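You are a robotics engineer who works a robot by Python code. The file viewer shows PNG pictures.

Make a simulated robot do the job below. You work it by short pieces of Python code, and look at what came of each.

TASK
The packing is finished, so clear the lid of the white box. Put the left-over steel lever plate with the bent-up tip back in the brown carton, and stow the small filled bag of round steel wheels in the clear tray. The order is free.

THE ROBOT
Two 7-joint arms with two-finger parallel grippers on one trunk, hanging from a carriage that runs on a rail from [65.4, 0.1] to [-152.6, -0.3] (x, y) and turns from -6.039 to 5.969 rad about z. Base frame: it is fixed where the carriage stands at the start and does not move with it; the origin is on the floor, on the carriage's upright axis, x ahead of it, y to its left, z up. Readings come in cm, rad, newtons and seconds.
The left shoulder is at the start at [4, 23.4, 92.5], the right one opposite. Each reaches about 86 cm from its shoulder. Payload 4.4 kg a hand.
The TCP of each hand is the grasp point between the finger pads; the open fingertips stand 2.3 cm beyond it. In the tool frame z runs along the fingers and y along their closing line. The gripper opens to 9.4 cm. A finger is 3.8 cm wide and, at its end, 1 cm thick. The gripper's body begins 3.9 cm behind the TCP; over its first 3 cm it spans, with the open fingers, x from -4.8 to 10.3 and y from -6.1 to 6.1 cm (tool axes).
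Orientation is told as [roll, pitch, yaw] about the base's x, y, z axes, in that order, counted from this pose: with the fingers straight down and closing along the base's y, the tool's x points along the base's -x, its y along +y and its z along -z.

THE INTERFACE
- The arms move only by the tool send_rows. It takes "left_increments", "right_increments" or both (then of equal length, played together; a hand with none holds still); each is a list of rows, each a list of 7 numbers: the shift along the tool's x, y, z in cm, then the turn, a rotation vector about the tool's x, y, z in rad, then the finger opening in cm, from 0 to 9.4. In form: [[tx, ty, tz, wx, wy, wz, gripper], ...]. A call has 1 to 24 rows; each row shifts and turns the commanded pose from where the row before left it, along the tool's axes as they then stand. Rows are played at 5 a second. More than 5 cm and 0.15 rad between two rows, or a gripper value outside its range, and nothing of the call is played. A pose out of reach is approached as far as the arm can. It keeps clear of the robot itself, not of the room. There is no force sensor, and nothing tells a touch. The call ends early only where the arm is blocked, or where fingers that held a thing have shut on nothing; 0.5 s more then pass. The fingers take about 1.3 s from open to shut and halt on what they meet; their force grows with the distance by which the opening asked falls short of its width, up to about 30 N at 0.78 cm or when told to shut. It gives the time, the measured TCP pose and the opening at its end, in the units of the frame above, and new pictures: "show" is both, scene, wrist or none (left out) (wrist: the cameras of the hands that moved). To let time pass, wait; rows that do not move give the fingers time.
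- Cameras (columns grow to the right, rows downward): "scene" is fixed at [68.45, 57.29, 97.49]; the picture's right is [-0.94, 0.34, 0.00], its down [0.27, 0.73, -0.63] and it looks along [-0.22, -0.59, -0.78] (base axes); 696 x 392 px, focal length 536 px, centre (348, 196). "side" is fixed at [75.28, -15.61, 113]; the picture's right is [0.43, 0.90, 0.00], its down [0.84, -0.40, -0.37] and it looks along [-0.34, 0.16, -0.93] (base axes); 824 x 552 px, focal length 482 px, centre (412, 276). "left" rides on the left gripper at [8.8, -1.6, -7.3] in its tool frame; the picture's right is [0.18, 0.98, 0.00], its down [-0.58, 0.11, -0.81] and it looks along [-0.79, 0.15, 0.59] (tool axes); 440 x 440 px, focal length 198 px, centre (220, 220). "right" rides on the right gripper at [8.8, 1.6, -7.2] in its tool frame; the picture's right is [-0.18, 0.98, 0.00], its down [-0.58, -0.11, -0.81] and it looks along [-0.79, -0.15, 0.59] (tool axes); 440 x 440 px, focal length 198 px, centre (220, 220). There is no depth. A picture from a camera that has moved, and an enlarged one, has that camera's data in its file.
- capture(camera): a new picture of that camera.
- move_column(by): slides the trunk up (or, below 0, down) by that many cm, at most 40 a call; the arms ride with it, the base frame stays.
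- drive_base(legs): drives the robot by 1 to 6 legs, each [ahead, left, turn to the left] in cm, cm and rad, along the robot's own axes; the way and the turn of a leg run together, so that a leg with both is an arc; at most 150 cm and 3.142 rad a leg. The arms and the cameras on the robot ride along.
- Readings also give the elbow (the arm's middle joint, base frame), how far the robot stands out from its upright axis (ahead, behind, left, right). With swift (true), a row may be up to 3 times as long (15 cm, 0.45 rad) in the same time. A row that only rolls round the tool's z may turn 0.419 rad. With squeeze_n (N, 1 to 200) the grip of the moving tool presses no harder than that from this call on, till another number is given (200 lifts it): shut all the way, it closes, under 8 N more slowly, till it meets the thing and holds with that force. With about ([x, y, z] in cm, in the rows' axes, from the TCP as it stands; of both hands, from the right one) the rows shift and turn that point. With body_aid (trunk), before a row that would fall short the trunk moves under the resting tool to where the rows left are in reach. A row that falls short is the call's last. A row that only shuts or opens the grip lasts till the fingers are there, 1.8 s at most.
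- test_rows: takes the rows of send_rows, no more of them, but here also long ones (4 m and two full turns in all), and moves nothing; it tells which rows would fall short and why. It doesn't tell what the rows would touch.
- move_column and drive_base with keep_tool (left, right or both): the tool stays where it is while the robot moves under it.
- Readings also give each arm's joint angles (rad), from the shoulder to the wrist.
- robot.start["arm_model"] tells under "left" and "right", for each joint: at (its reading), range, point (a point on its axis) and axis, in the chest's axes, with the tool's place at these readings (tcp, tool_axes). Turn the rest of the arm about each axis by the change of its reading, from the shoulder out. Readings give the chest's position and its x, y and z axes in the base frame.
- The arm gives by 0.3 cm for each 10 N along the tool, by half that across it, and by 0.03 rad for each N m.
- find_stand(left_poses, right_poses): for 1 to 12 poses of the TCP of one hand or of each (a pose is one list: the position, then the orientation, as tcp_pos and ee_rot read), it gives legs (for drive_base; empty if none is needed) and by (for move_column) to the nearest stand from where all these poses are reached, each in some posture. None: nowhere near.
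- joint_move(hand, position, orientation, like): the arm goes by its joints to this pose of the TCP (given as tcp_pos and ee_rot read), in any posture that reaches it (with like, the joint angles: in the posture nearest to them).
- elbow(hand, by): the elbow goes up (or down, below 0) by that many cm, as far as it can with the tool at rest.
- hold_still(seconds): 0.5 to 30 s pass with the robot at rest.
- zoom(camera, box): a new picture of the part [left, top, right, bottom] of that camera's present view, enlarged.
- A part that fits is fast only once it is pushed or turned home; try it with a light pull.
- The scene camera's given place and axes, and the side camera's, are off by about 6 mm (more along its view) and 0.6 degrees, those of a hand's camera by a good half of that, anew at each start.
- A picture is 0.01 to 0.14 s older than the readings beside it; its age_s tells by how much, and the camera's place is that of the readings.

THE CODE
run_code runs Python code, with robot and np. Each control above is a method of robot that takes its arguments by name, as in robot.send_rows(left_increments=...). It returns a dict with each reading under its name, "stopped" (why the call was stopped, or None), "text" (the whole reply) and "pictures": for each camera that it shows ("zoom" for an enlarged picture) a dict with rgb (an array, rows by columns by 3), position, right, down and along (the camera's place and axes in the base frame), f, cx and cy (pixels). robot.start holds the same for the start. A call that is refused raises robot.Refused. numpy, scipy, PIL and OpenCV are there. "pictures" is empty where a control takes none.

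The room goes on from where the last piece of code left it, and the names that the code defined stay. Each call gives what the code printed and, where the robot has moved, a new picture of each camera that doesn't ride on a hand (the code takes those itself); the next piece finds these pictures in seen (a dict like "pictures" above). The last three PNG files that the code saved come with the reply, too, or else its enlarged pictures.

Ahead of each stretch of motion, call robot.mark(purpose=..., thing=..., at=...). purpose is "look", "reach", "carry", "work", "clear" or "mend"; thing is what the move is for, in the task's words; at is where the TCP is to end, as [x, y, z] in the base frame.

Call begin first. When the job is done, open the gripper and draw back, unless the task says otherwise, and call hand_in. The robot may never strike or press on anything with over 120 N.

Request:
begin()

```text
The code runs in /workdir/runs/start0.
t: 0.0
left_tcp_pos: [49.37, 18.41, 44.16]
left_ee_rot: [0.001, 0.001, 0.0]
left_width: 9.4
left_joint angles: [0.279, 0.028, -0.176, 1.487, 0.075, -1.758, 0.176]
left_elbow: [17.5, 24.08, 57.4]
right_tcp_pos: [41.46, -17.09, 42.58]
right_ee_rot: [0.0, 0.0, 0.0]
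right_width: 9.42
right_joint angles: [0.34, 0.492, -0.836, 1.705, 0.578, -1.576, 0.791]
right_elbow: [17.45, -39.02, 61.09]
trunk travel left (down, up): [-6.2, 70.8]
robot x, y, heading: [-0.19, -0.11, -0.006]
stands out: [54.2, 9.4, 29.6, 47.3]
chest position: [0.02, 0.1, 92.5]
chest axes: [[1.0, 0.0, 0.0], [0.0, 1.0, 0.0], [0.0, 0.0, 1.0]]
at 0 s; pictures: scene, side
```

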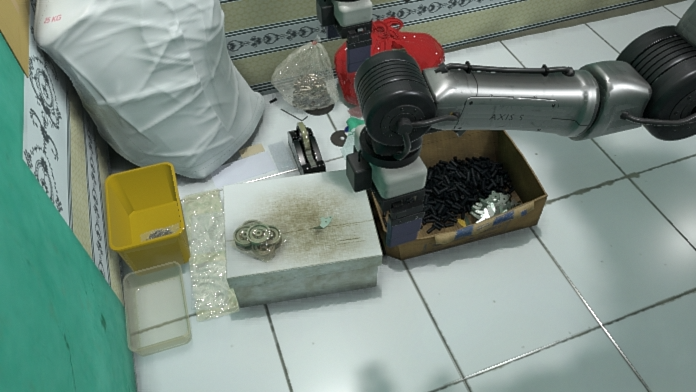

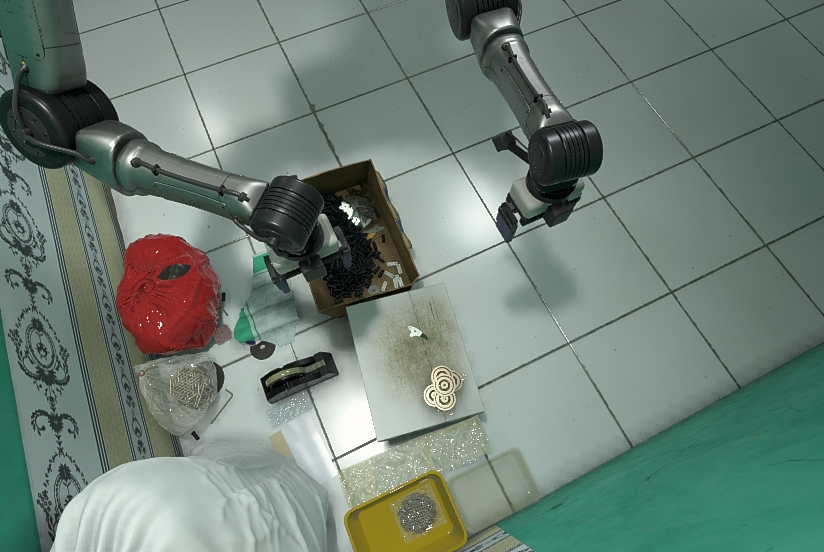

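```python
print(robot.start.keys())
print(robot.start['arm_model'])
a=robot.zoom(camera='side',box=[335,270,515,450])
b=robot.zoom(camera='scene',box=[210,160,400,315])
c=robot.zoom(camera='scene',box=[90,150,280,370])
for z in (a,b,c):
    p=z['pictures']['zoom']; print({k:v for k,v in p.items() if k!='rgb'},p['rgb'].shape)
```

```text
dict_keys(['stopped', 'text', 't', 'left_tcp_pos', 'left_ee_rot', 'left_width', 'left_joint angles', 'left_elbow', 'right_tcp_pos', 'right_ee_rot', 'right_width', 'right_joint angles', 'right_elbow', 'trunk travel left (down, up)', 'robot x, y, heading', 'stands out', 'chest position', 'chest axes', 'pictures', 'arm_model'])
{'left': {'at': [0.27855, 0.0274, -0.17593, 1.48772, 0.0754, -1.75737, 0.17593], 'range': [[-1.15192, 2.96706], [-0.40143, 2.56563], [-2.56563, 2.56563], [0.03491, 2.51327], [-2.86234, 2.86234], [-2.00713, 2.00713], [-3.00197, 3.00197]], 'point': [[4.0, 16.14, 0.0], [4.0, 23.43, 0.0], [7.09, 23.74, -10.8], [17.26, 23.91, -35.16], [27.95, 22.25, -36.29], [49.36, 18.44, -32.19], [49.36, 18.44, -37.69]], 'axis': [[0.0, -1.0, 0.0], [0.9615, 0.0, 0.275], [-0.2749, -0.0274, 0.9611], [-0.1609, -0.9842, -0.0741], [-0.9675, 0.1721, -0.1855], [-0.1751, -0.9845, 0.0], [0.0001, 0.0, 1.0]], 'slides': [False, False, False, False, False, False, False], 'tcp': [49.36, 18.44, -48.39], 'tool_axes': [[-1.0, 0.0, 0.0001], [0.0, 1.0, 0.0], [-0.0001, 0.0, -1.0]]}, 'right': {'at': [0.34034, 0.49183, -0.83584, 1.70519, 0.57701, -1.5769, 0.79133], 'range': [[-1.15192, 2.96706], [-0.40143, 2.56563], [-2.56563, 2.56563], [0.03491, 2.51327], [-2.86234, 2.86234], [-2.00713, 2.00713], [-3.00197, 3.00197]], 'point': [[4.0, -16.14, 0.0], [4.0, -23.44, 0.0], [7.31, -28.74, -9.33], [17.36, -39.08, -31.45], [25.91, -32.86, -34.01], [41.47, -17.11, -33.87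], [41.47, -17.12, -39.37]], 'axis': [[0.0, -1.0, 0.0], [-0.9426, 0.0, -0.3339], [0.2943, -0.4722, -0.8309], [0.5935, -0.5911, 0.5462], [0.7029, 0.7113, 0.0059], [0.7113, -0.7029, 0.0007], [0.0004, -0.0006, -1.0]], 'slides': [False, False, False, False, False, False, False], 'tcp': [41.48, -17.12, -50.07], 'tool_axes': [[-1.0, 0.0, -0.0004], [0.0, 1.0, -0.0006], [0.0004, -0.0006, -1.0]]}}
{'position': array([ 75.28, -15.61, 113.  ]), 'right': array([0.4287, 0.9034, 0.    ]), 'down': array([ 0.8389, -0.3981, -0.3712]), 'along': array([-0.3354,  0.1591, -0.9285]), 'f': 1479.6, 'cx': 372.1, 'cy': 18.4, 'age_s': 0.058} (552, 824, 3)
{'position': array([68.45, 57.29, 97.49]), 'right': array([-0.9386,  0.3449,  0.    ]), 'down': array([ 0.2675,  0.7279, -0.6313]), 'along': array([-0.2177, -0.5926, -0.7755]), 'f': 1356.5, 'cx': 456.7, 'cy': 91.0, 'age_s': 0.066} (392, 696, 3)
{'position': array([68.45, 57.29, 97.49]), 'right': array([-0.9386,  0.3449,  0.    ]), 'down': array([ 0.2675,  0.7279, -0.6313]), 'along': array([-0.2177, -0.5926, -0.7755]), 'f': 955.7, 'cx': 620.1, 'cy': 82.0, 'age_s': 0.066} (392, 696, 3)
at 0 s; pictures: 002_zoom.png, 003_zoom.png, 004_zoom.png
```

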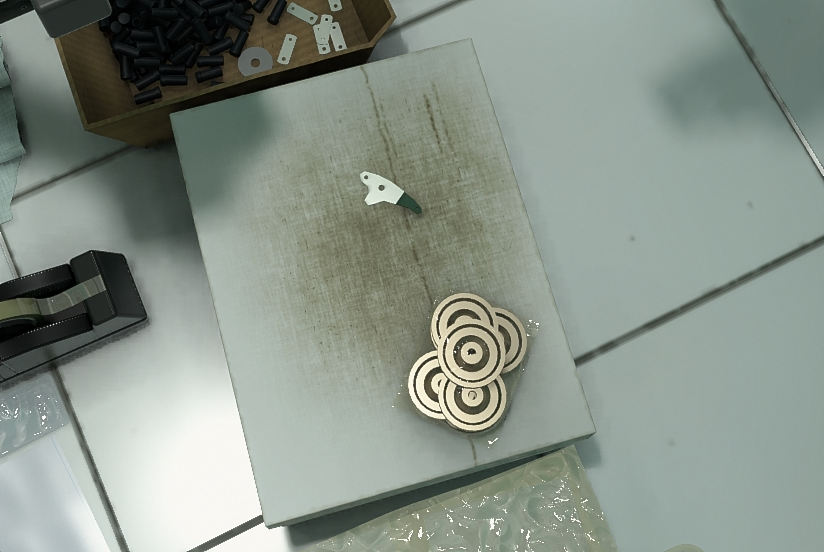

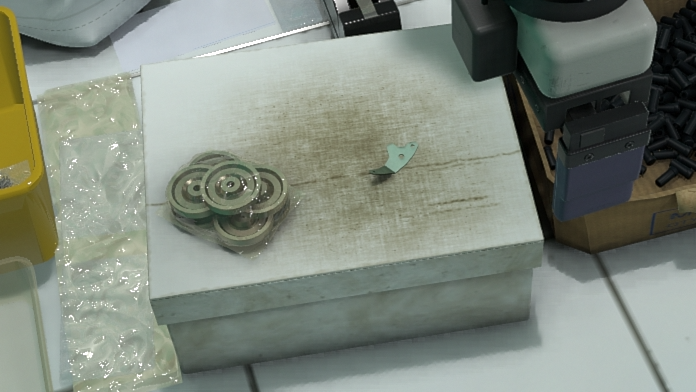

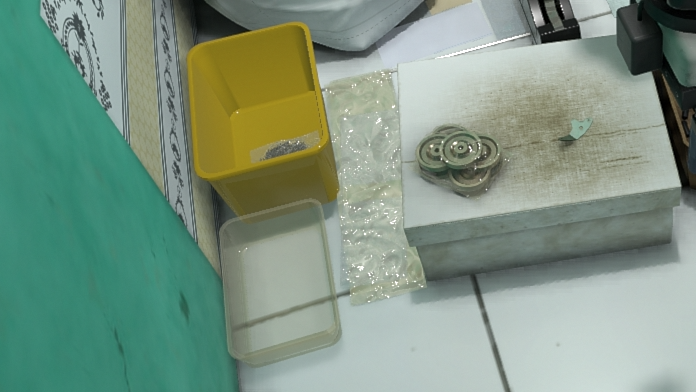

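```python
from PIL import Image
def Z(cam,box,name=None):
    p=robot.zoom(camera=cam,box=box)['pictures']['zoom']
    return p
za,zb,zc=[z['pictures']['zoom'] for z in (a,b,c)]
def ray(p,u,v):
    d=np.array(p['along'])+np.array(p['right'])*(u-p['cx'])/p['f']+np.array(p['down'])*(v-p['cy'])/p['f']
    return np.array(p['position'],float),d/np.linalg.norm(d)
def tri(*obs):
    A=np.zeros((3,3));B=np.zeros(3);rs=[ray(*o) for o in obs]
    for o,d in rs:
        M=np.eye(3)-np.outer(d,d);A+=M;B+=M@o
    X=np.linalg.solve(A,B)
    return X.round(2),[round(float(np.linalg.norm(np.cross(X-o,d))),2) for o,d in rs]
def onz(p,u,v,z):
    o,d=ray(p,u,v);return (o+d*(z-o[2])/d[2]).round(2)
def proj(p,X):
    d=np.array(X)-p['position'];w=d@p['along']
    return np.array([p['cx']+p['f']*(d@p['right'])/w,p['cy']+p['f']*(d@p['down'])/w]).round(1)
print('corners')
print(tri((za,595,433),(zb,150,299)))
print(tri((za,471,39),(zb,543,239)))
print(tri((za,266,527),(zb,141,65)))
print('plate hole',tri((za,381,187),(zb,401,156)))
print('tip',tri((za,421,213),(zb,369,172)))
print('top wheel',tri((za,471,352),(zb,230,184)))
p1=Z('side',[394,315,442,347]);p2=Z('scene',[300,208,348,235]);p3=Z('side',[405,360,490,417])
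```

```text
corners
(array([71.86,  2.39, 11.83]), [0.08, 0.08])
(array([43.33,  7.54, 11.97]), [0.02, 0.02])
(array([ 67.9 , -19.67,  11.95]), [0.06, 0.06])
plate hole (array([50.75, -3.24, 12.24]), [0.09, 0.09])
tip (array([53.85, -1.71, 13.54]), [0.04, 0.04])
top wheel (array([64.05, -3.07, 15.2 ]), [0.13, 0.13])
at 0 s; pictures: 005_zoom.png, 006_zoom.png, 007_zoom.png
```

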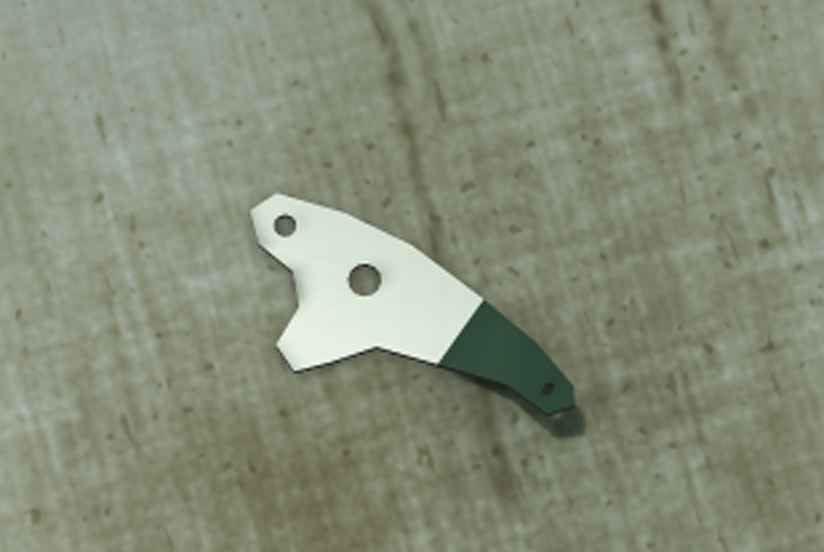

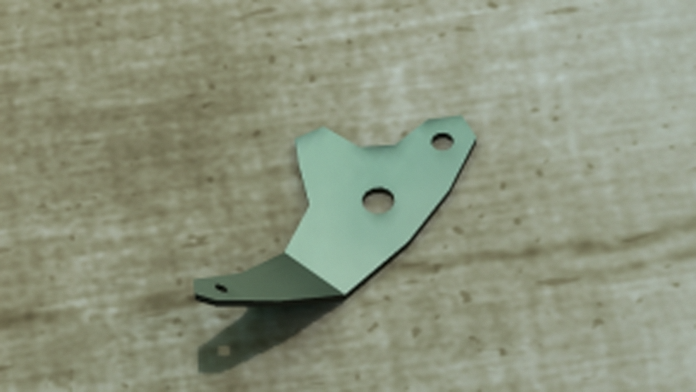

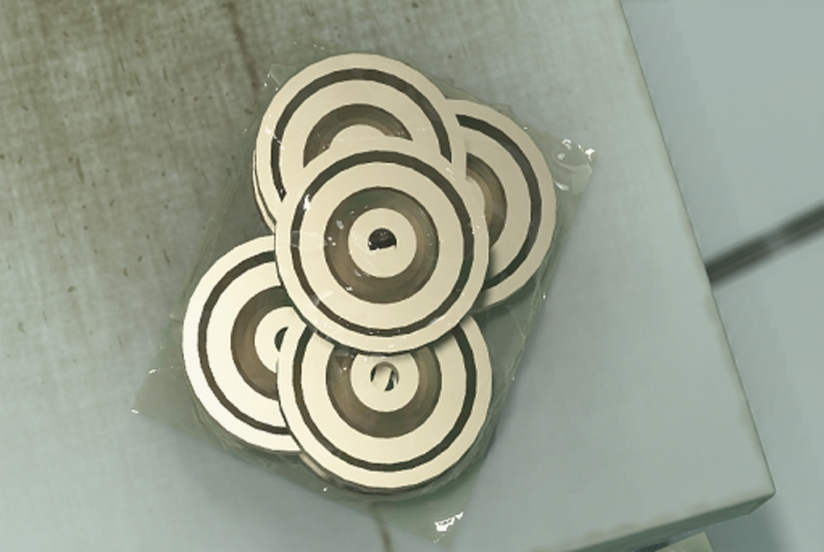

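```python
print('holes',tri((p1,365,280),(p2,378,200)),tri((p1,285,225),(p2,442,141)),tri((p1,548,388),(p2,221,288)))
print('bend',tri((p1,483,299),(p2,343,294)),tri((p1,440,364),(p2,286,252)))
out=[(275,194),(250,211),(259,243),(292,270),(299,306),(277,345),(295,371),(378,346),(440,364),(483,299),(413,245),(348,214)]
for o in out: print(o,onz(p1,*o,12.15))
p4=Z('scene',[220,208,300,268])
p5=Z('side',[430,435,560,535])
l=robot.capture(camera='left')['pictures']['left'];r=robot.capture(camera='right')['pictures']['right']
Image.fromarray(p4['rgb']).save('a.png');Image.fromarray(p5['rgb']).save('b.png')
Image.fromarray(np.hstack([l['rgb'],r['rgb']])).resize((1760,880),Image.LANCZOS).save('c.png')
print({k:v for k,v in l.items() if k!='rgb'})
```

```text
holes (array([50.77, -3.23, 12.2 ]), [0.06, 0.06]) (array([49.63, -3.88, 12.21]), [0.06, 0.06]) (array([53.42, -1.81, 13.28]), [0.07, 0.07])
bend (array([51.71, -1.91, 12.2 ]), [0.07, 0.07]) (array([52.24, -2.82, 12.21]), [0.04, 0.04])
(275, 194) [49.1  -3.81 12.15]
(250, 211) [49.17 -4.21 12.15]
(259, 243) [49.63 -4.29 12.15]
(292, 270) [50.16 -4.05 12.15]
(299, 306) [50.65 -4.18 12.15]
(277, 345) [51.01 -4.68 12.15]
(295, 371) [51.44 -4.61 12.15]
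(378, 346) [51.6  -3.46 12.15]
(440, 364) [52.18 -2.82 12.15]
(483, 299) [51.62 -1.91 12.15]
(413, 245) [50.54 -2.43 12.15]
(348, 214) [49.78 -3.04 12.15]
{'position': array([40.59, 16.84, 51.38]), 'right': array([-0.1844,  0.9828,  0.0014]), 'down': array([0.5823, 0.108 , 0.8058]), 'along': array([ 0.7918,  0.1494, -0.5923]), 'f': 197.6, 'cx': 220.0, 'cy': 220.0, 'age_s': 0.054}
at 0 s; pictures: a.png, b.png, c.png
```

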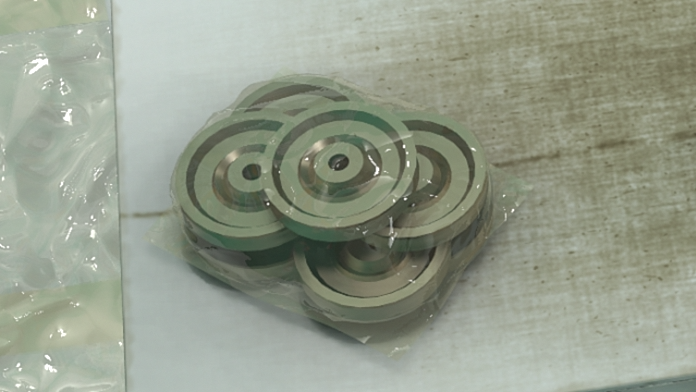

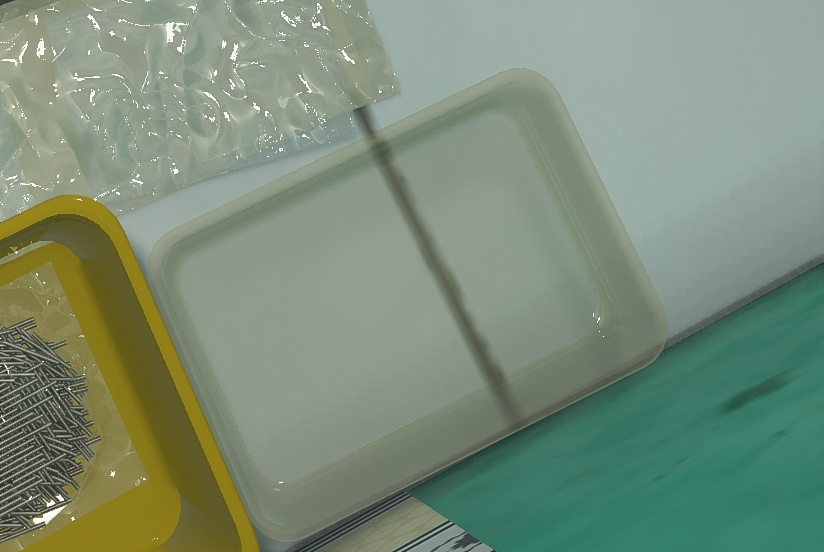

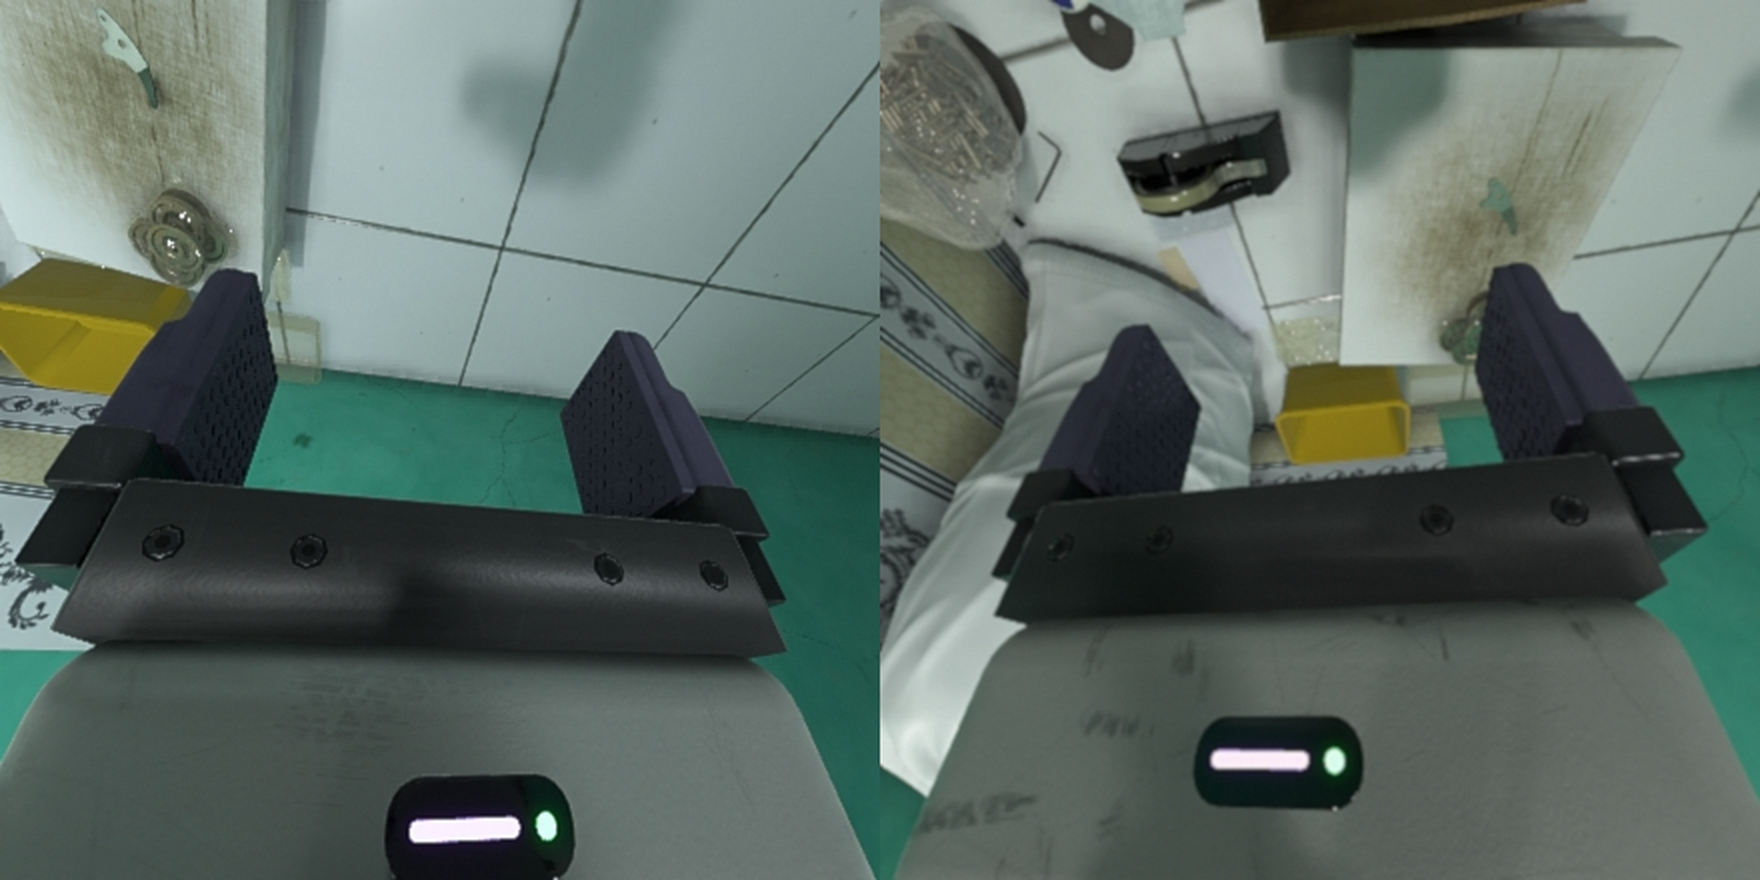

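```python
p6=Z('scene',[100,245,230,365])
p7=Z('scene',[360,110,570,275])
p8=Z('side',[285,145,445,330])
Image.fromarray(p6['rgb']).save('a.png');Image.fromarray(p7['rgb']).save('b.png');Image.fromarray(p8['rgb']).save('c.png')
```

```text
at 0 s; pictures: a.png, b.png, c.png
```

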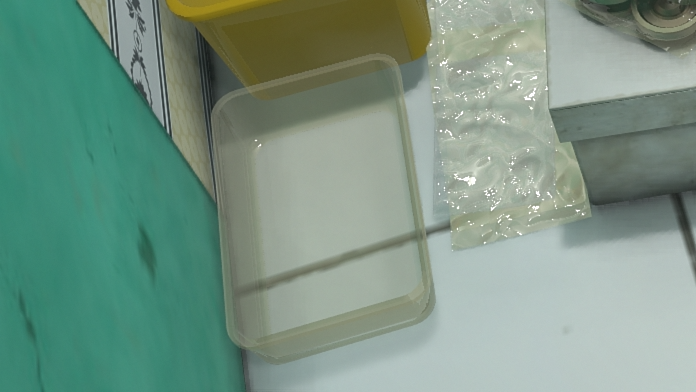

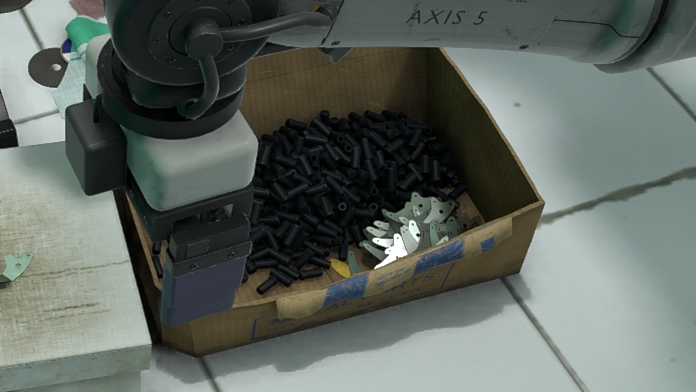

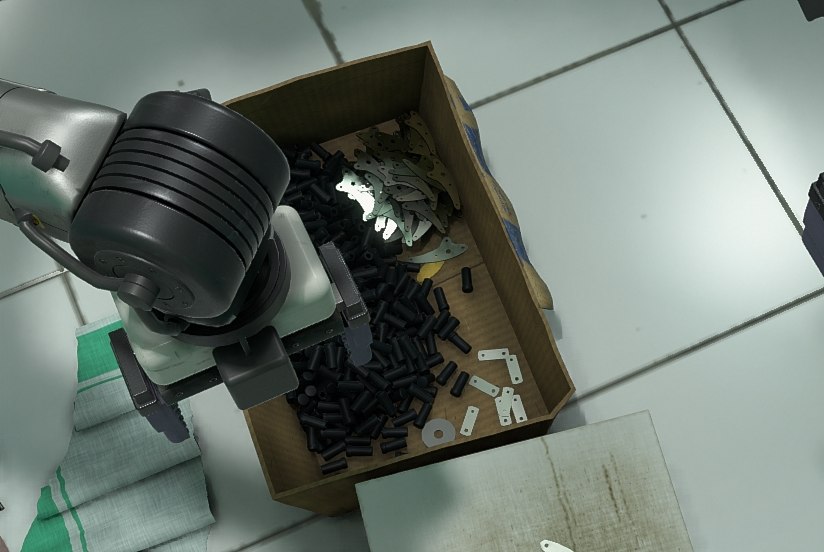

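```python
S=robot.start['pictures']['scene'];D=robot.start['pictures']['side']
print('carton rim far-left corner',tri((p8,430,42),(p7,543,203)))
print('yellow bit',tri((p8,428,271),(p7,340,268)))
for z in (11,):
  for o in [(430,42),(575,390),(275,498),(225,103),(548,425)]: print(o,onz(p8,*o,z))
for o in [(395,185),(440,252),(470,320),(415,115),(460,210),(345,180)]: print('floor',o,onz(p8,*o,1.5))
print('tray rim',tri((p5,535,72),(p6,420,298)),tri((p5,663,350),(p6,235,345)),tri((p5,155,245),(p6,392,57)),tri((p5,270,540),(p6,217,100)))
print('glint',tri((p5,281,486),(p6,259,143)))
print('bin rim',tri((p5,100,200),(zc,326,148)))
for o in [(428,471),(467,542),(345,515)]: print(onz(D,*o,17))
print('wall foot',[onz(D,*o,0) for o in [(540,489),(824,345)]],[onz(S,*o,0) for o in [(137,390),(128,330)]])
print('wheels')
for o in [(382,240),(360,157),(385,377),(290,341),(453,205)]:
    print(o,[onz(p3,*o,z) for z in (13,14,15)])
print(tri((p3,382,240),(p4,338,162)),tri((p3,385,377),(p4,252,172)))
print('bag corners',[onz(p3,*o,12.2) for o in [(600,150),(452,540),(132,410),(275,62)]])
print([onz(p4,*o,12.2) for o in [(146,238),(402,360),(527,192)]])
print(tri((p3,600,150),(p4,402,360)),tri((p3,452,540),(p4,146,238)))
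```

```text
carton rim far-left corner (array([ 5.97,  5.95, 11.98]), [0.02, 0.02])
yellow bit (array([19.58, -1.2 , -0.19]), [0.06, 0.06])
(430, 42) [ 5.32  6.15 11.  ]
(575, 390) [39.11  3.47 11.  ]
(275, 498) [ 37.35 -20.35  11.  ]
(225, 103) [  3.57 -11.62  11.  ]
(548, 425) [40.81  0.39 11.  ]
floor (395, 185) [11.32 -0.66  1.5 ]
floor (440, 252) [19.1   0.27  1.5 ]
floor (470, 320) [26.13 -0.04  1.5 ]
floor (415, 115) [5.44 3.81 1.5 ]
floor (460, 210) [16.07  3.52  1.5 ]
floor (345, 180) [ 8.95 -4.46  1.5 ]
tray rim (array([81.53,  6.6 ,  3.27]), [0.33, 0.33]) (array([91.9 ,  5.95,  3.45]), [0.14, 0.14]) (array([80.54, -9.61,  4.09]), [0.18, 0.18]) (array([ 91.15, -10.31,   3.93]), [0.17, 0.17])
glint (array([90.08, -8.93,  0.15]), [0.01, 0.01])
bin rim (array([ 77.89, -11.11,  11.09]), [0.01, 0.01])
[ 76.87 -13.1   17.  ]
[ 90.19 -12.    17.  ]
[ 77.06 -29.72  17.  ]
wall foot [array([90.66,  7.46,  0.  ]), array([92.62, 84.96,  0.  ])] [array([92.56, 12.13,  0.  ]), array([92.9, -0.4,  0. ])]
wheels
(382, 240) [array([63.68, -2.77, 13.  ]), array([63.79, -2.89, 14.  ]), array([63.91, -3.02, 15.  ])]
(360, 157) [array([61.92, -2.4 , 13.  ]), array([62.05, -2.53, 14.  ]), array([62.18, -2.67, 15.  ])]
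(385, 377) [array([66.23, -3.99, 13.  ]), array([66.32, -4.1 , 14.  ]), array([66.41, -4.22, 15.  ])]
(290, 341) [array([64.72, -5.45, 13.  ]), array([64.82, -5.56, 14.  ]), array([64.93, -5.66, 15.  ])]
(453, 205) [array([63.67, -1.07, 13.  ]), array([63.78, -1.22, 14.  ]), array([63.9 , -1.37, 15.  ])]
(array([64.05, -3.04, 15.21]), [0.11, 0.11]) (array([66.45, -4.14, 14.4 ]), [0.09, 0.09])
bag corners [array([63.88,  2.43, 12.2 ]), array([69.72, -4.13, 12.2 ]), array([64.48, -9.01, 12.2 ]), array([59.2 , -3.04, 12.2 ])]
[array([69.94, -4.52, 12.2 ]), array([63.99,  2.11, 12.2 ]), array([59.03, -2.25, 12.2 ])]
(array([63.97,  2.36, 12.59]), [0.04, 0.04]) (array([69.84, -4.18, 12.69]), [0.09, 0.09])
at 0 s; pictures: none, as the robot has not moved
```

```python
import cv2
def ortho(p,x0,x1,y0,y1,z,s=40):
    # image: right = +y, down = +x
    ys=np.arange(y0,y1,1/s);xs=np.arange(x0,x1,1/s)
    Y,X=np.meshgrid(ys,xs);P=np.stack([X,Y,np.full_like(X,z)],-1)-p['position']
    w=P@p['along'];u=p['cx']+p['f']*(P@p['right'])/w;v=p['cy']+p['f']*(P@p['down'])/w
    im=cv2.remap(np.ascontiguousarray(p['rgb']),(u-.5).astype('f4'),(v-.5).astype('f4'),cv2.INTER_CUBIC)
    st=1 if s>=40 else 2
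    for x in range(int(np.ceil(x0)),int(x1)+1,st):
        cv2.putText(im,str(x),(0,int((x-x0)*s)+4),0,.4,(255,0,0),1)
        for y in range(int(np.ceil(y0)),int(y1)+1,st): cv2.circle(im,(int((y-y0)*s),int((x-x0)*s)),1,(255,0,0),-1)
    for y in range(int(np.ceil(y0)),int(y1)+1,st): cv2.putText(im,str(y),(int((y-y0)*s)-6,10),0,.4,(255,0,0),1)
    return im
Image.fromarray(np.vstack([np.hstack([ortho(p,78,95,-13,10,z) for p in (p5,p6)]) for z in (0.2,3.8)])).save('a.png')
plate=[51.8,-2.9,14.3,0,0,0.52];cart=[19,-2.5,4,0,0,0];bag=[64.25,-3.35,14.6,0,0,-0.84];tray=[86.3,-1.8,2.8,0,0,-0.06]
for h in ('left','right'):
    for n,ps in dict(plate=[plate],cart=[cart],pc=[plate,cart],bag=[bag],tray=[tray],bt=[bag,tray],pb=[plate,bag]).items():
        try:
            r_=robot.find_stand(**{h+'_poses':ps});print(h,n,r_['text'])
        except Exception as e: print(h,n,e)
```

```text
left plate legs: [[22.28, 0.05, 0.0], [0.0, 0.0, -1.047]]
by: 0.0
left cart legs: None
by: None
left pc legs: None
by: None
left bag legs: [[37.28, 0.09, 0.0], [0.0, 0.0, -1.047]]
by: 0.0
left tray legs: None
by: None
left bt legs: None
by: None
left pb legs: [[29.78, 0.07, 0.0], [0.0, 0.0, -1.047]]
by: 0.0
right plate legs: [[22.28, 0.05, 0.0], [0.0, 0.0, 1.047]]
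by: 0.0
right cart legs: None
by: None
right pc legs: None
by: None
right bag legs: [[44.78, 0.1, 0.0], [0.0, 0.0, 0.524]]
by: 0.0
right tray legs: None
by: None
right bt legs: None
by: None
right pb legs: [[29.78, 0.07, 0.0], [0.0, 0.0, 1.047]]
by: 0.0
at 0 s; pictures: scene, side, a.png
```

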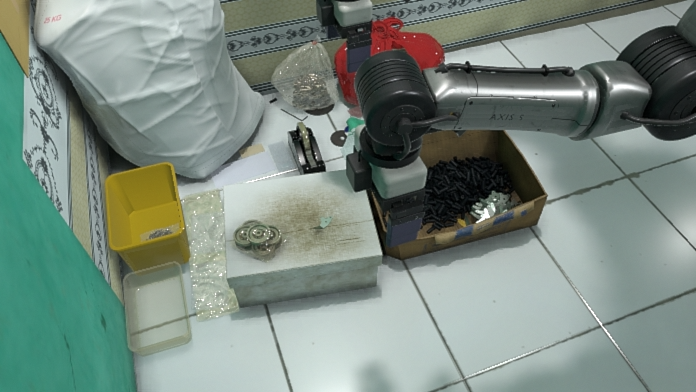

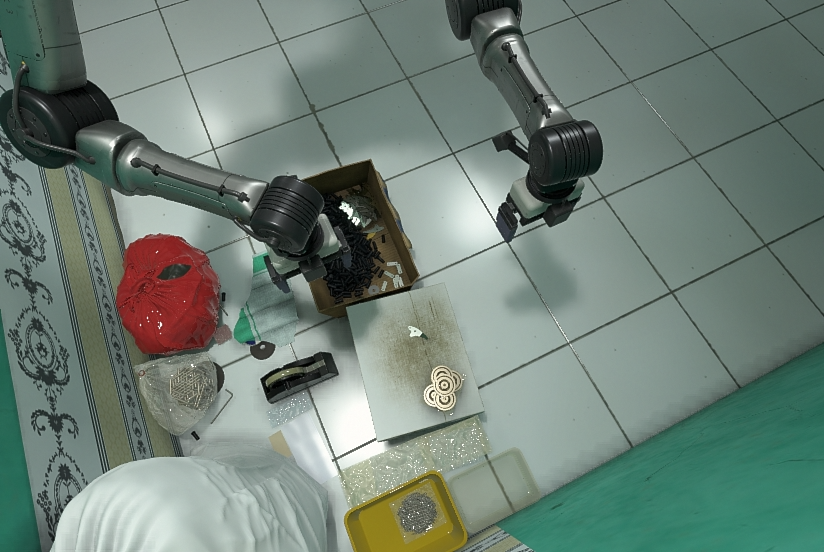

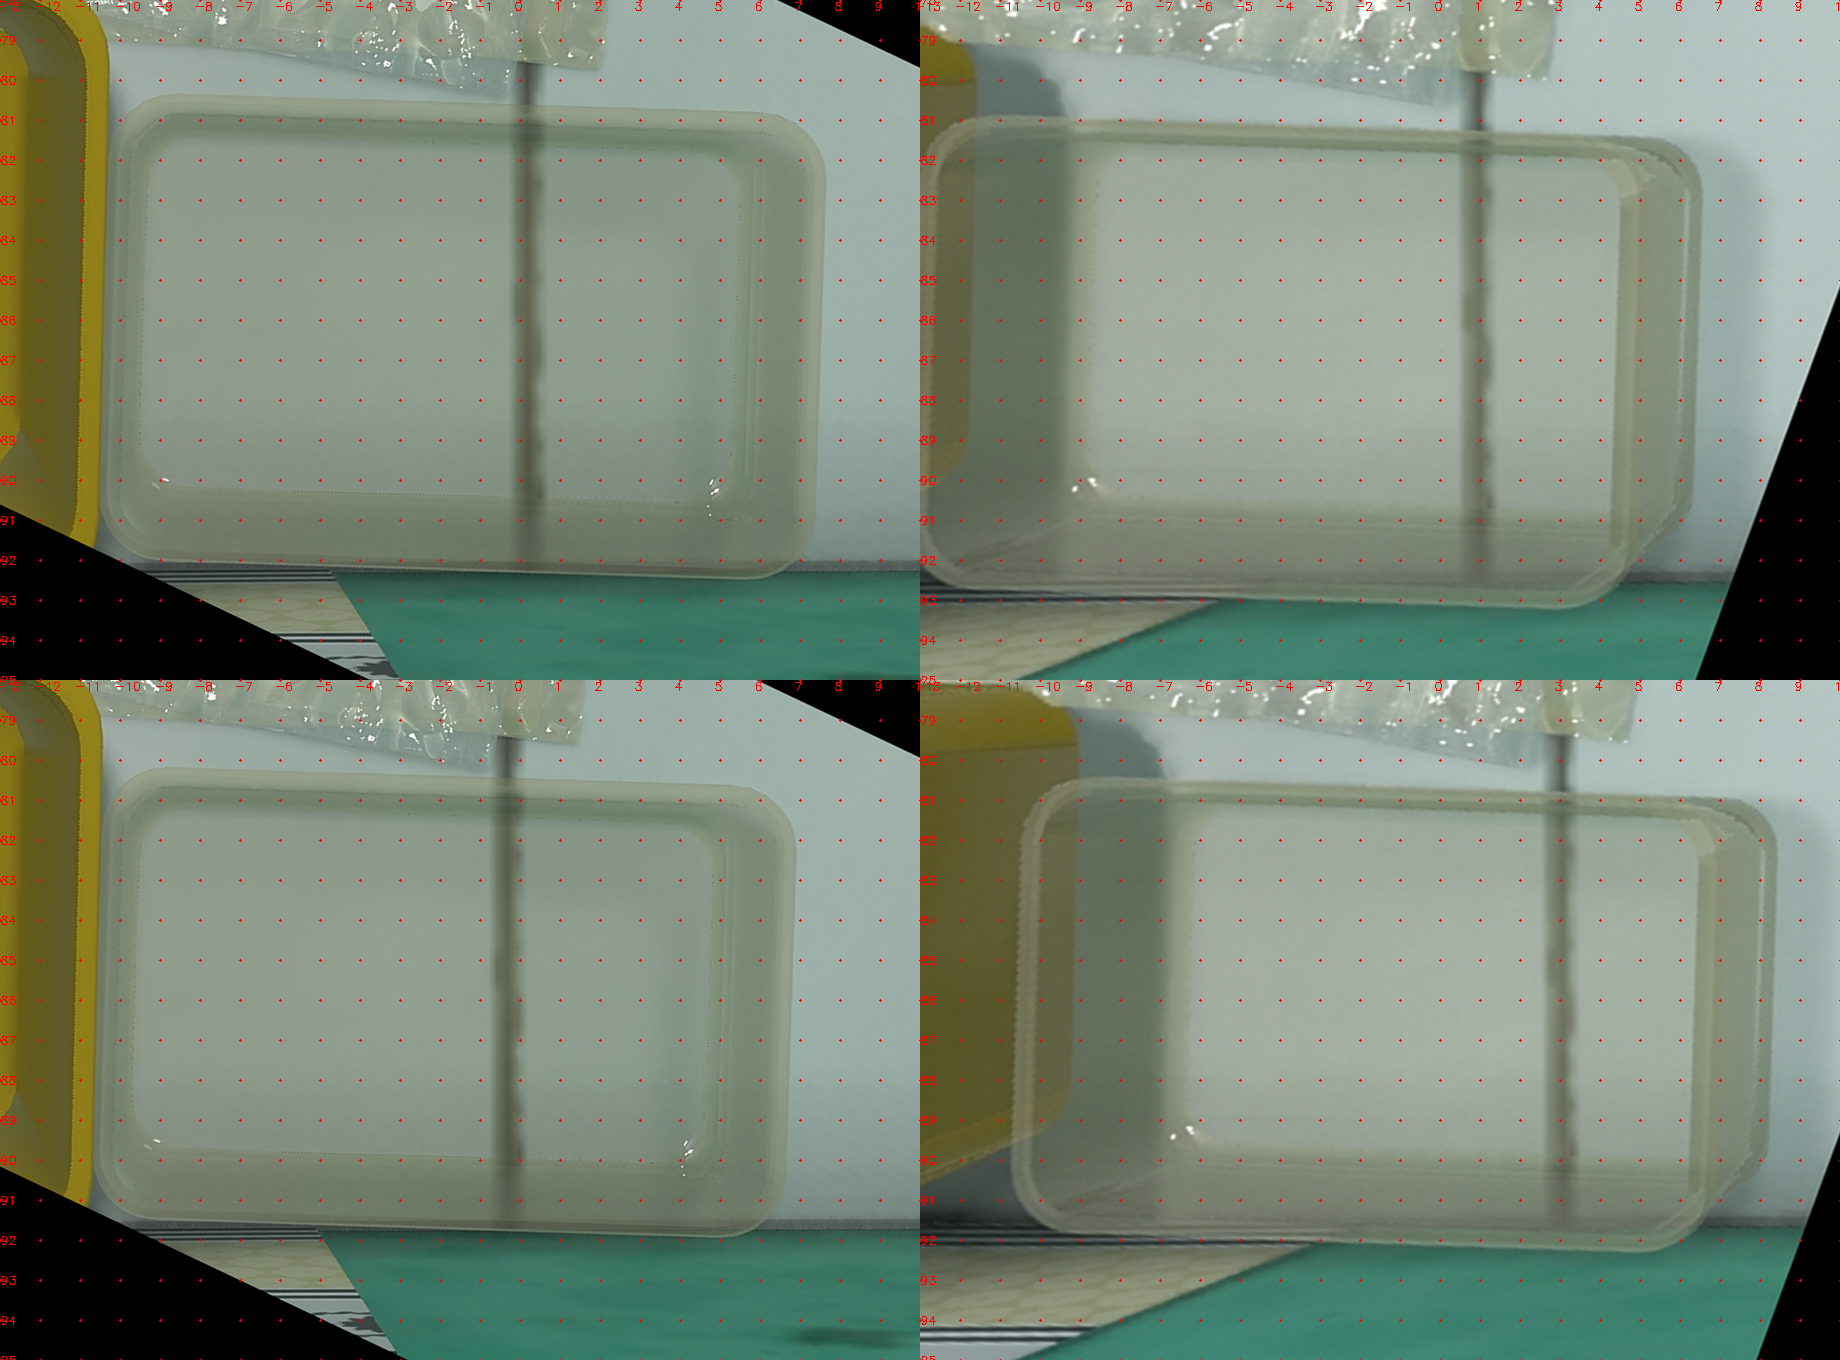

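```python
from scipy.spatial.transform import Rotation as Ro, Slerp
R0=np.diag([-1.,1,-1])
def RM(rpy): return Ro.from_euler('xyz',rpy).as_matrix()@R0
def rows_from(p,R,poses):
    rows=[];p=np.array(p,float)
    for q,Q,g in poses:
        rows.append([*map(float,R.T@(np.array(q)-p)),*map(float,Ro.from_matrix(R.T@Q).as_rotvec()),float(g)]);p=np.array(q,float);R=Q
    return rows
st=robot.start
p0=st['right_tcp_pos'];Rr=RM(st['right_ee_rot'])
for tgt in ([10,-30,12],[10,-30,10],[10,-30,9],[10,-30,8],[10,-30,7],[10,-38,9],[10,-41,9]):
    t=robot.test_rows(right_increments=rows_from(p0,Rr,[([15,-35,25],RM([0,0,-0.7]),5),(tgt,RM([0,0,-1.2]),5)]))
    print(tgt,t['text'])
print(t.keys())
pa=Z('side',[480,105,620,250]);pb=Z('scene',[320,40,460,260]);
Image.fromarray(pa['rgb']).save('a.png');Image.fromarray(pb['rgb']).save('b.png')
Image.fromarray(np.hstack([ortho(p,-40,95,-70,60,0,s=7) for p in (D,S)])).save('c.png')
```

```text
[10, -30, 12] every row is in reach
[10, -30, 10] every row is in reach
[10, -30, 9] every row is in reach
[10, -30, 8] every row is in reach
[10, -30, 7] every row is in reach
[10, -38, 9] every row is in reach
[10, -41, 9] every row is in reach
dict_keys(['stopped', 'text', 'every row is in reach', 'pictures'])
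at 0 s; pictures: scene, side, a.png, b.png, c.png
```

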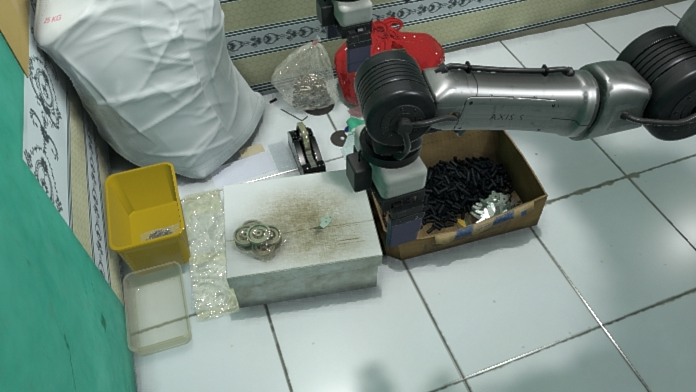

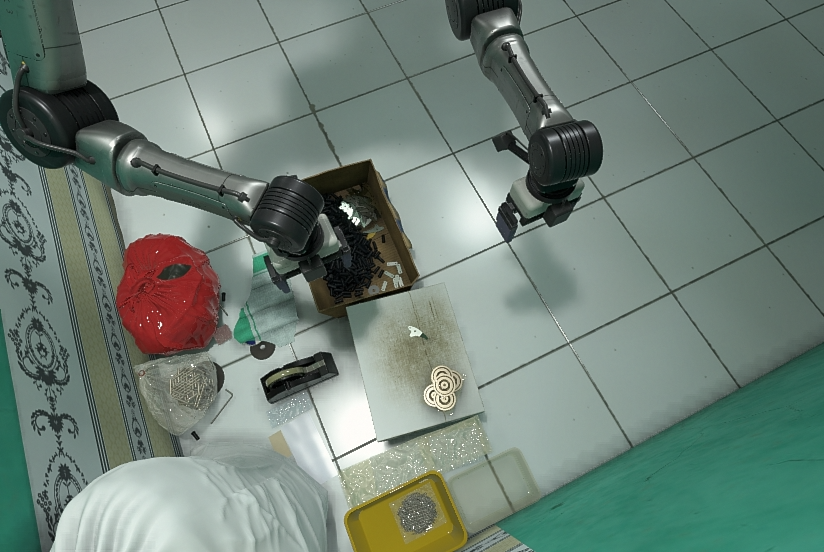

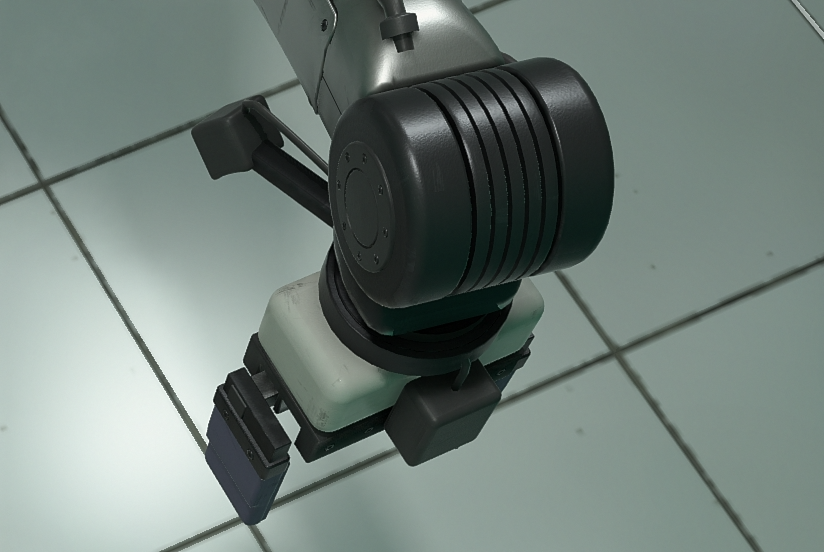

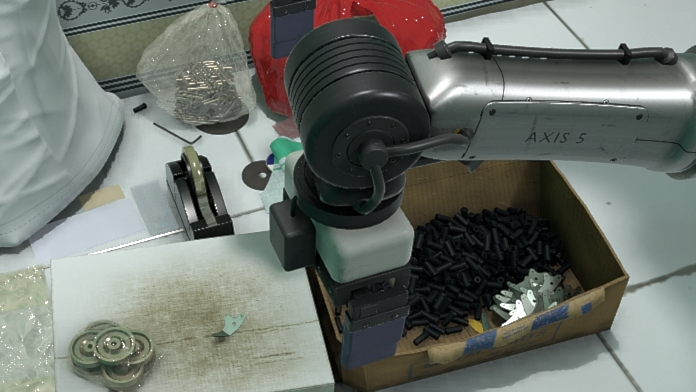

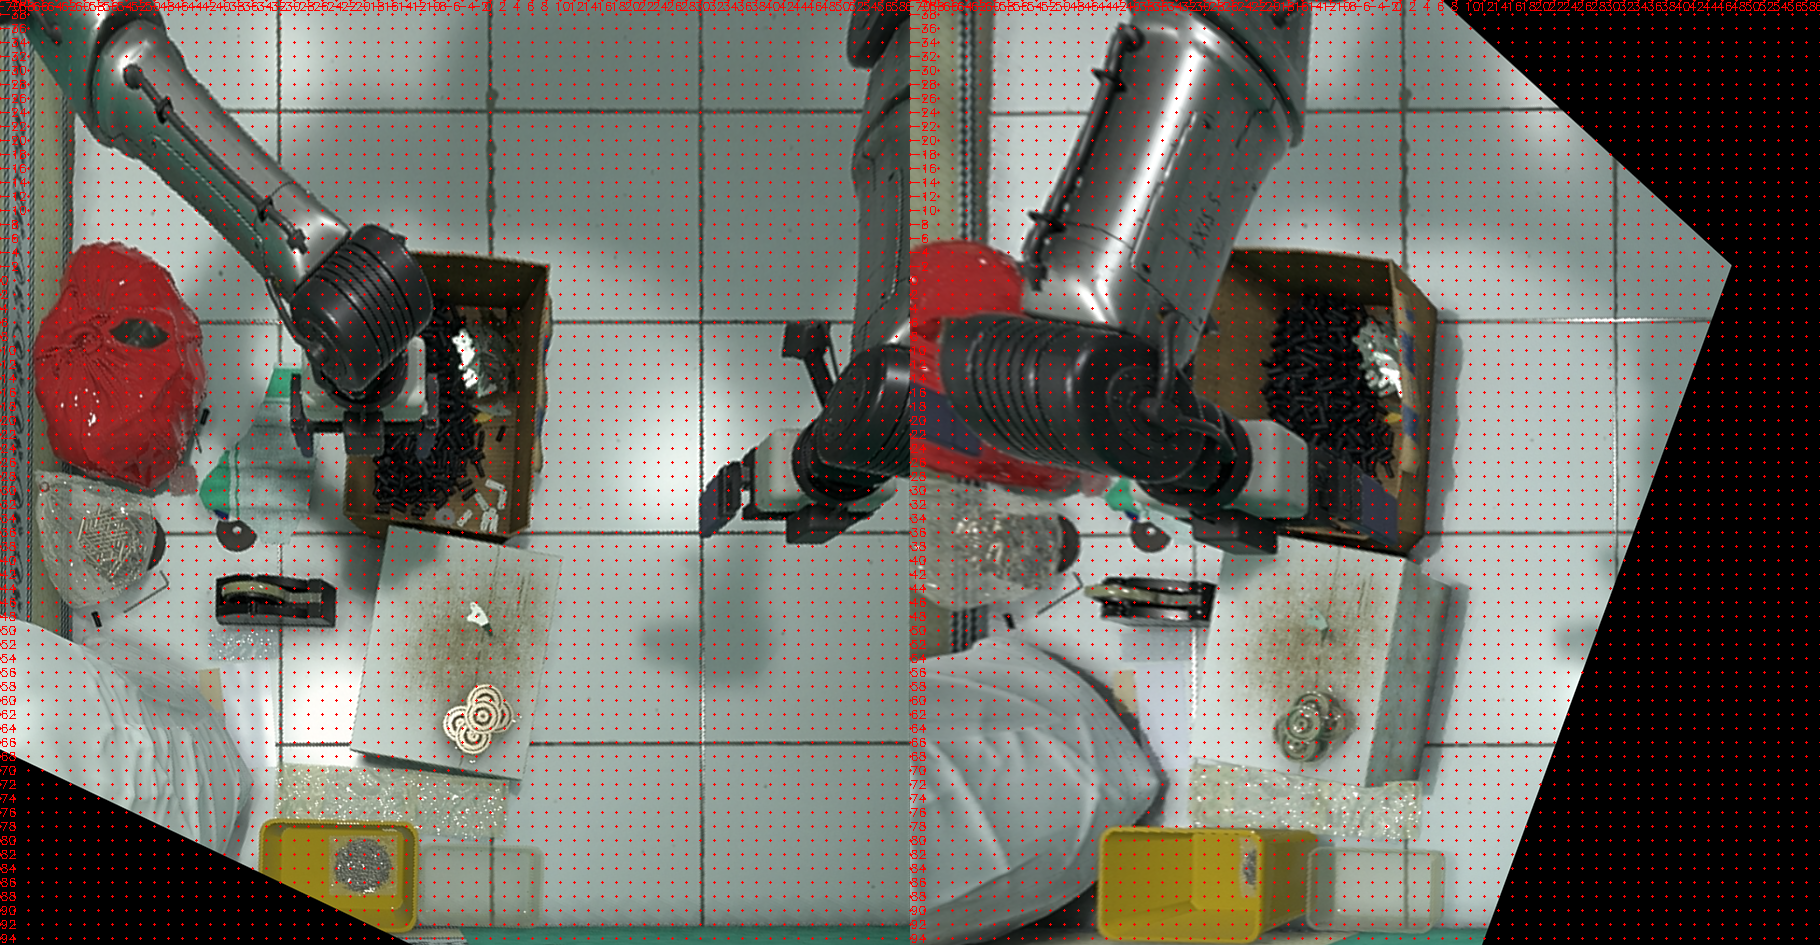

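```python
print('black box',tri((pa,501,395),(pb,283,236)))
for tgt in ([10,-30,5],[10,-30,4],[10,-30,3],[10,-30,2],[10,-30,1],[10,-41,5]):
    t=robot.test_rows(right_increments=rows_from(p0,Rr,[([15,-35,25],RM([0,0,-0.7]),5),(tgt,RM([0,0,-1.2]),5)]))
    print(tgt,t['text'])
for z in (4,5,6,7,8,10):
    print(z,robot.find_stand(right_poses=[[86,-1.8,z,0,-0.1,-0.03]])['text'],robot.find_stand(right_poses=[[22,-2.5,z,0,0,0]])['text'])
from scipy.ndimage import map_coordinates, gaussian_filter1d
def projN(p,X):
    d=np.asarray(X,float)-p['position'];w=d@p['along']
    return np.stack([p['cx']+p['f']*(d@p['right'])/w,p['cy']+p['f']*(d@p['down'])/w],-1)
def gridobs(p):
    g=p['rgb'].astype(float).mean(2);H,W=g.shape;ob=[]
    ts=np.arange(-2.2,2.21,0.05)
    for ax,vals,rng in ((0,[-2,-1,0,1,2],np.arange(-55,90,2.)),(1,[-1,0,1,2],np.arange(-60,90,2.))):
        for k in vals:
            c=(6.1 if ax==0 else 0.3)+30*k
            for s in rng:
                X=np.zeros((len(ts),3));X[:,ax]=c+ts;X[:,1-ax]=s
                if ((X-p['position'])@p['along']).min()<5: continue
                uv=projN(p,X)
                if uv.min()<2 or uv[:,0].max()>W-2 or uv[:,1].max()>H-2: continue
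                pr=map_coordinates(g,[uv[:,1]-.5,uv[:,0]-.5],order=1)
                i=np.argmin(gaussian_filter1d(pr,3))
                if i<22 or i>len(ts)-23: continue
                a_,b_=pr[i-22:i-15].mean(),pr[i+16:i+23].mean()
                if min(a_,b_)<95 or abs(a_-b_)>10 or pr[i]>0.8*min(a_,b_): continue
                w=np.clip(min(a_,b_)-5-pr[i-15:i+16],0,None)
                ob.append((ax,k,*(w@uv[i-15:i+16]/w.sum())))
    return np.array(ob)
cams={'S':S,'D':D,'l':l,'r':r};G={k:gridobs(p) for k,p in cams.items()}
ims=[]
for k,p in cams.items():
    im=np.zeros((552,824,3),'u1');im[:p['rgb'].shape[0],:p['rgb'].shape[1]]=p['rgb']
    for o in G[k]: cv2.circle(im,(int(o[2]),int(o[3])),2,(255,0,0),-1)
    ims.append(im)
Image.fromarray(np.vstack([np.hstack(ims[:2]),np.hstack(ims[2:])])).save('a.png')
```

```text
black box (array([54.05, 19.99, 52.59]), [0.05, 0.05])
[10, -30, 5] right hand would fall short: row 2 (row 2: the arm is stretched; short by 1.9 cm and 0.052 rad; the last pose is in reach with the trunk moved by -5.0 cm; with body_aid the robot looks for a place from which the rows are in reach)
[10, -30, 4] right hand would fall short: row 2 (row 2: the arm is stretched; short by 2.9 cm and 0.07 rad; the last pose is in reach with the trunk moved by -5.0 cm; with body_aid the robot looks for a place from which the rows are in reach)
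[10, -30, 3] right hand would fall short: row 2 (row 2: the arm is stretched; short by 4.1 cm and 0.087 rad; the last pose is in reach with the trunk moved by -5.0 cm; with body_aid the robot looks for a place from which the rows are in reach)
[10, -30, 2] right hand would fall short: row 2 (row 2: the arm is stretched; short by 5.3 cm and 0.122 rad; the last pose is in reach with the trunk moved by -5.0 cm; with body_aid the robot looks for a place from which the rows are in reach)
[10, -30, 1] right hand would fall short: row 2 (row 2: the arm is stretched; short by 6.2 cm and 0.122 rad; no clear posture reaches the last pose from here; with body_aid the robot looks for a place from which the rows are in reach)
[10, -41, 5] right hand would fall short: row 2 (row 2: the arm is stretched; short by 3.8 cm and 0.087 rad; the last pose is in reach with the trunk moved by -5.0 cm; with body_aid the robot looks for a place from which the rows are in reach)
4 legs: None
by: None legs: None
by: None
5 legs: None
by: None legs: None
by: None
6 legs: None
by: None legs: None
by: None
7 legs: None
by: None legs: None
by: None
8 legs: None
by: None legs: None
by: None
10 legs: [[59.78, 0.14, 0.0], [0.0, 0.0, 1.047]]
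by: 0.0 legs: [[0.0, 0.0, 1.047]]
by: 0.0
at 0 s; pictures: scene, side, a.png
```

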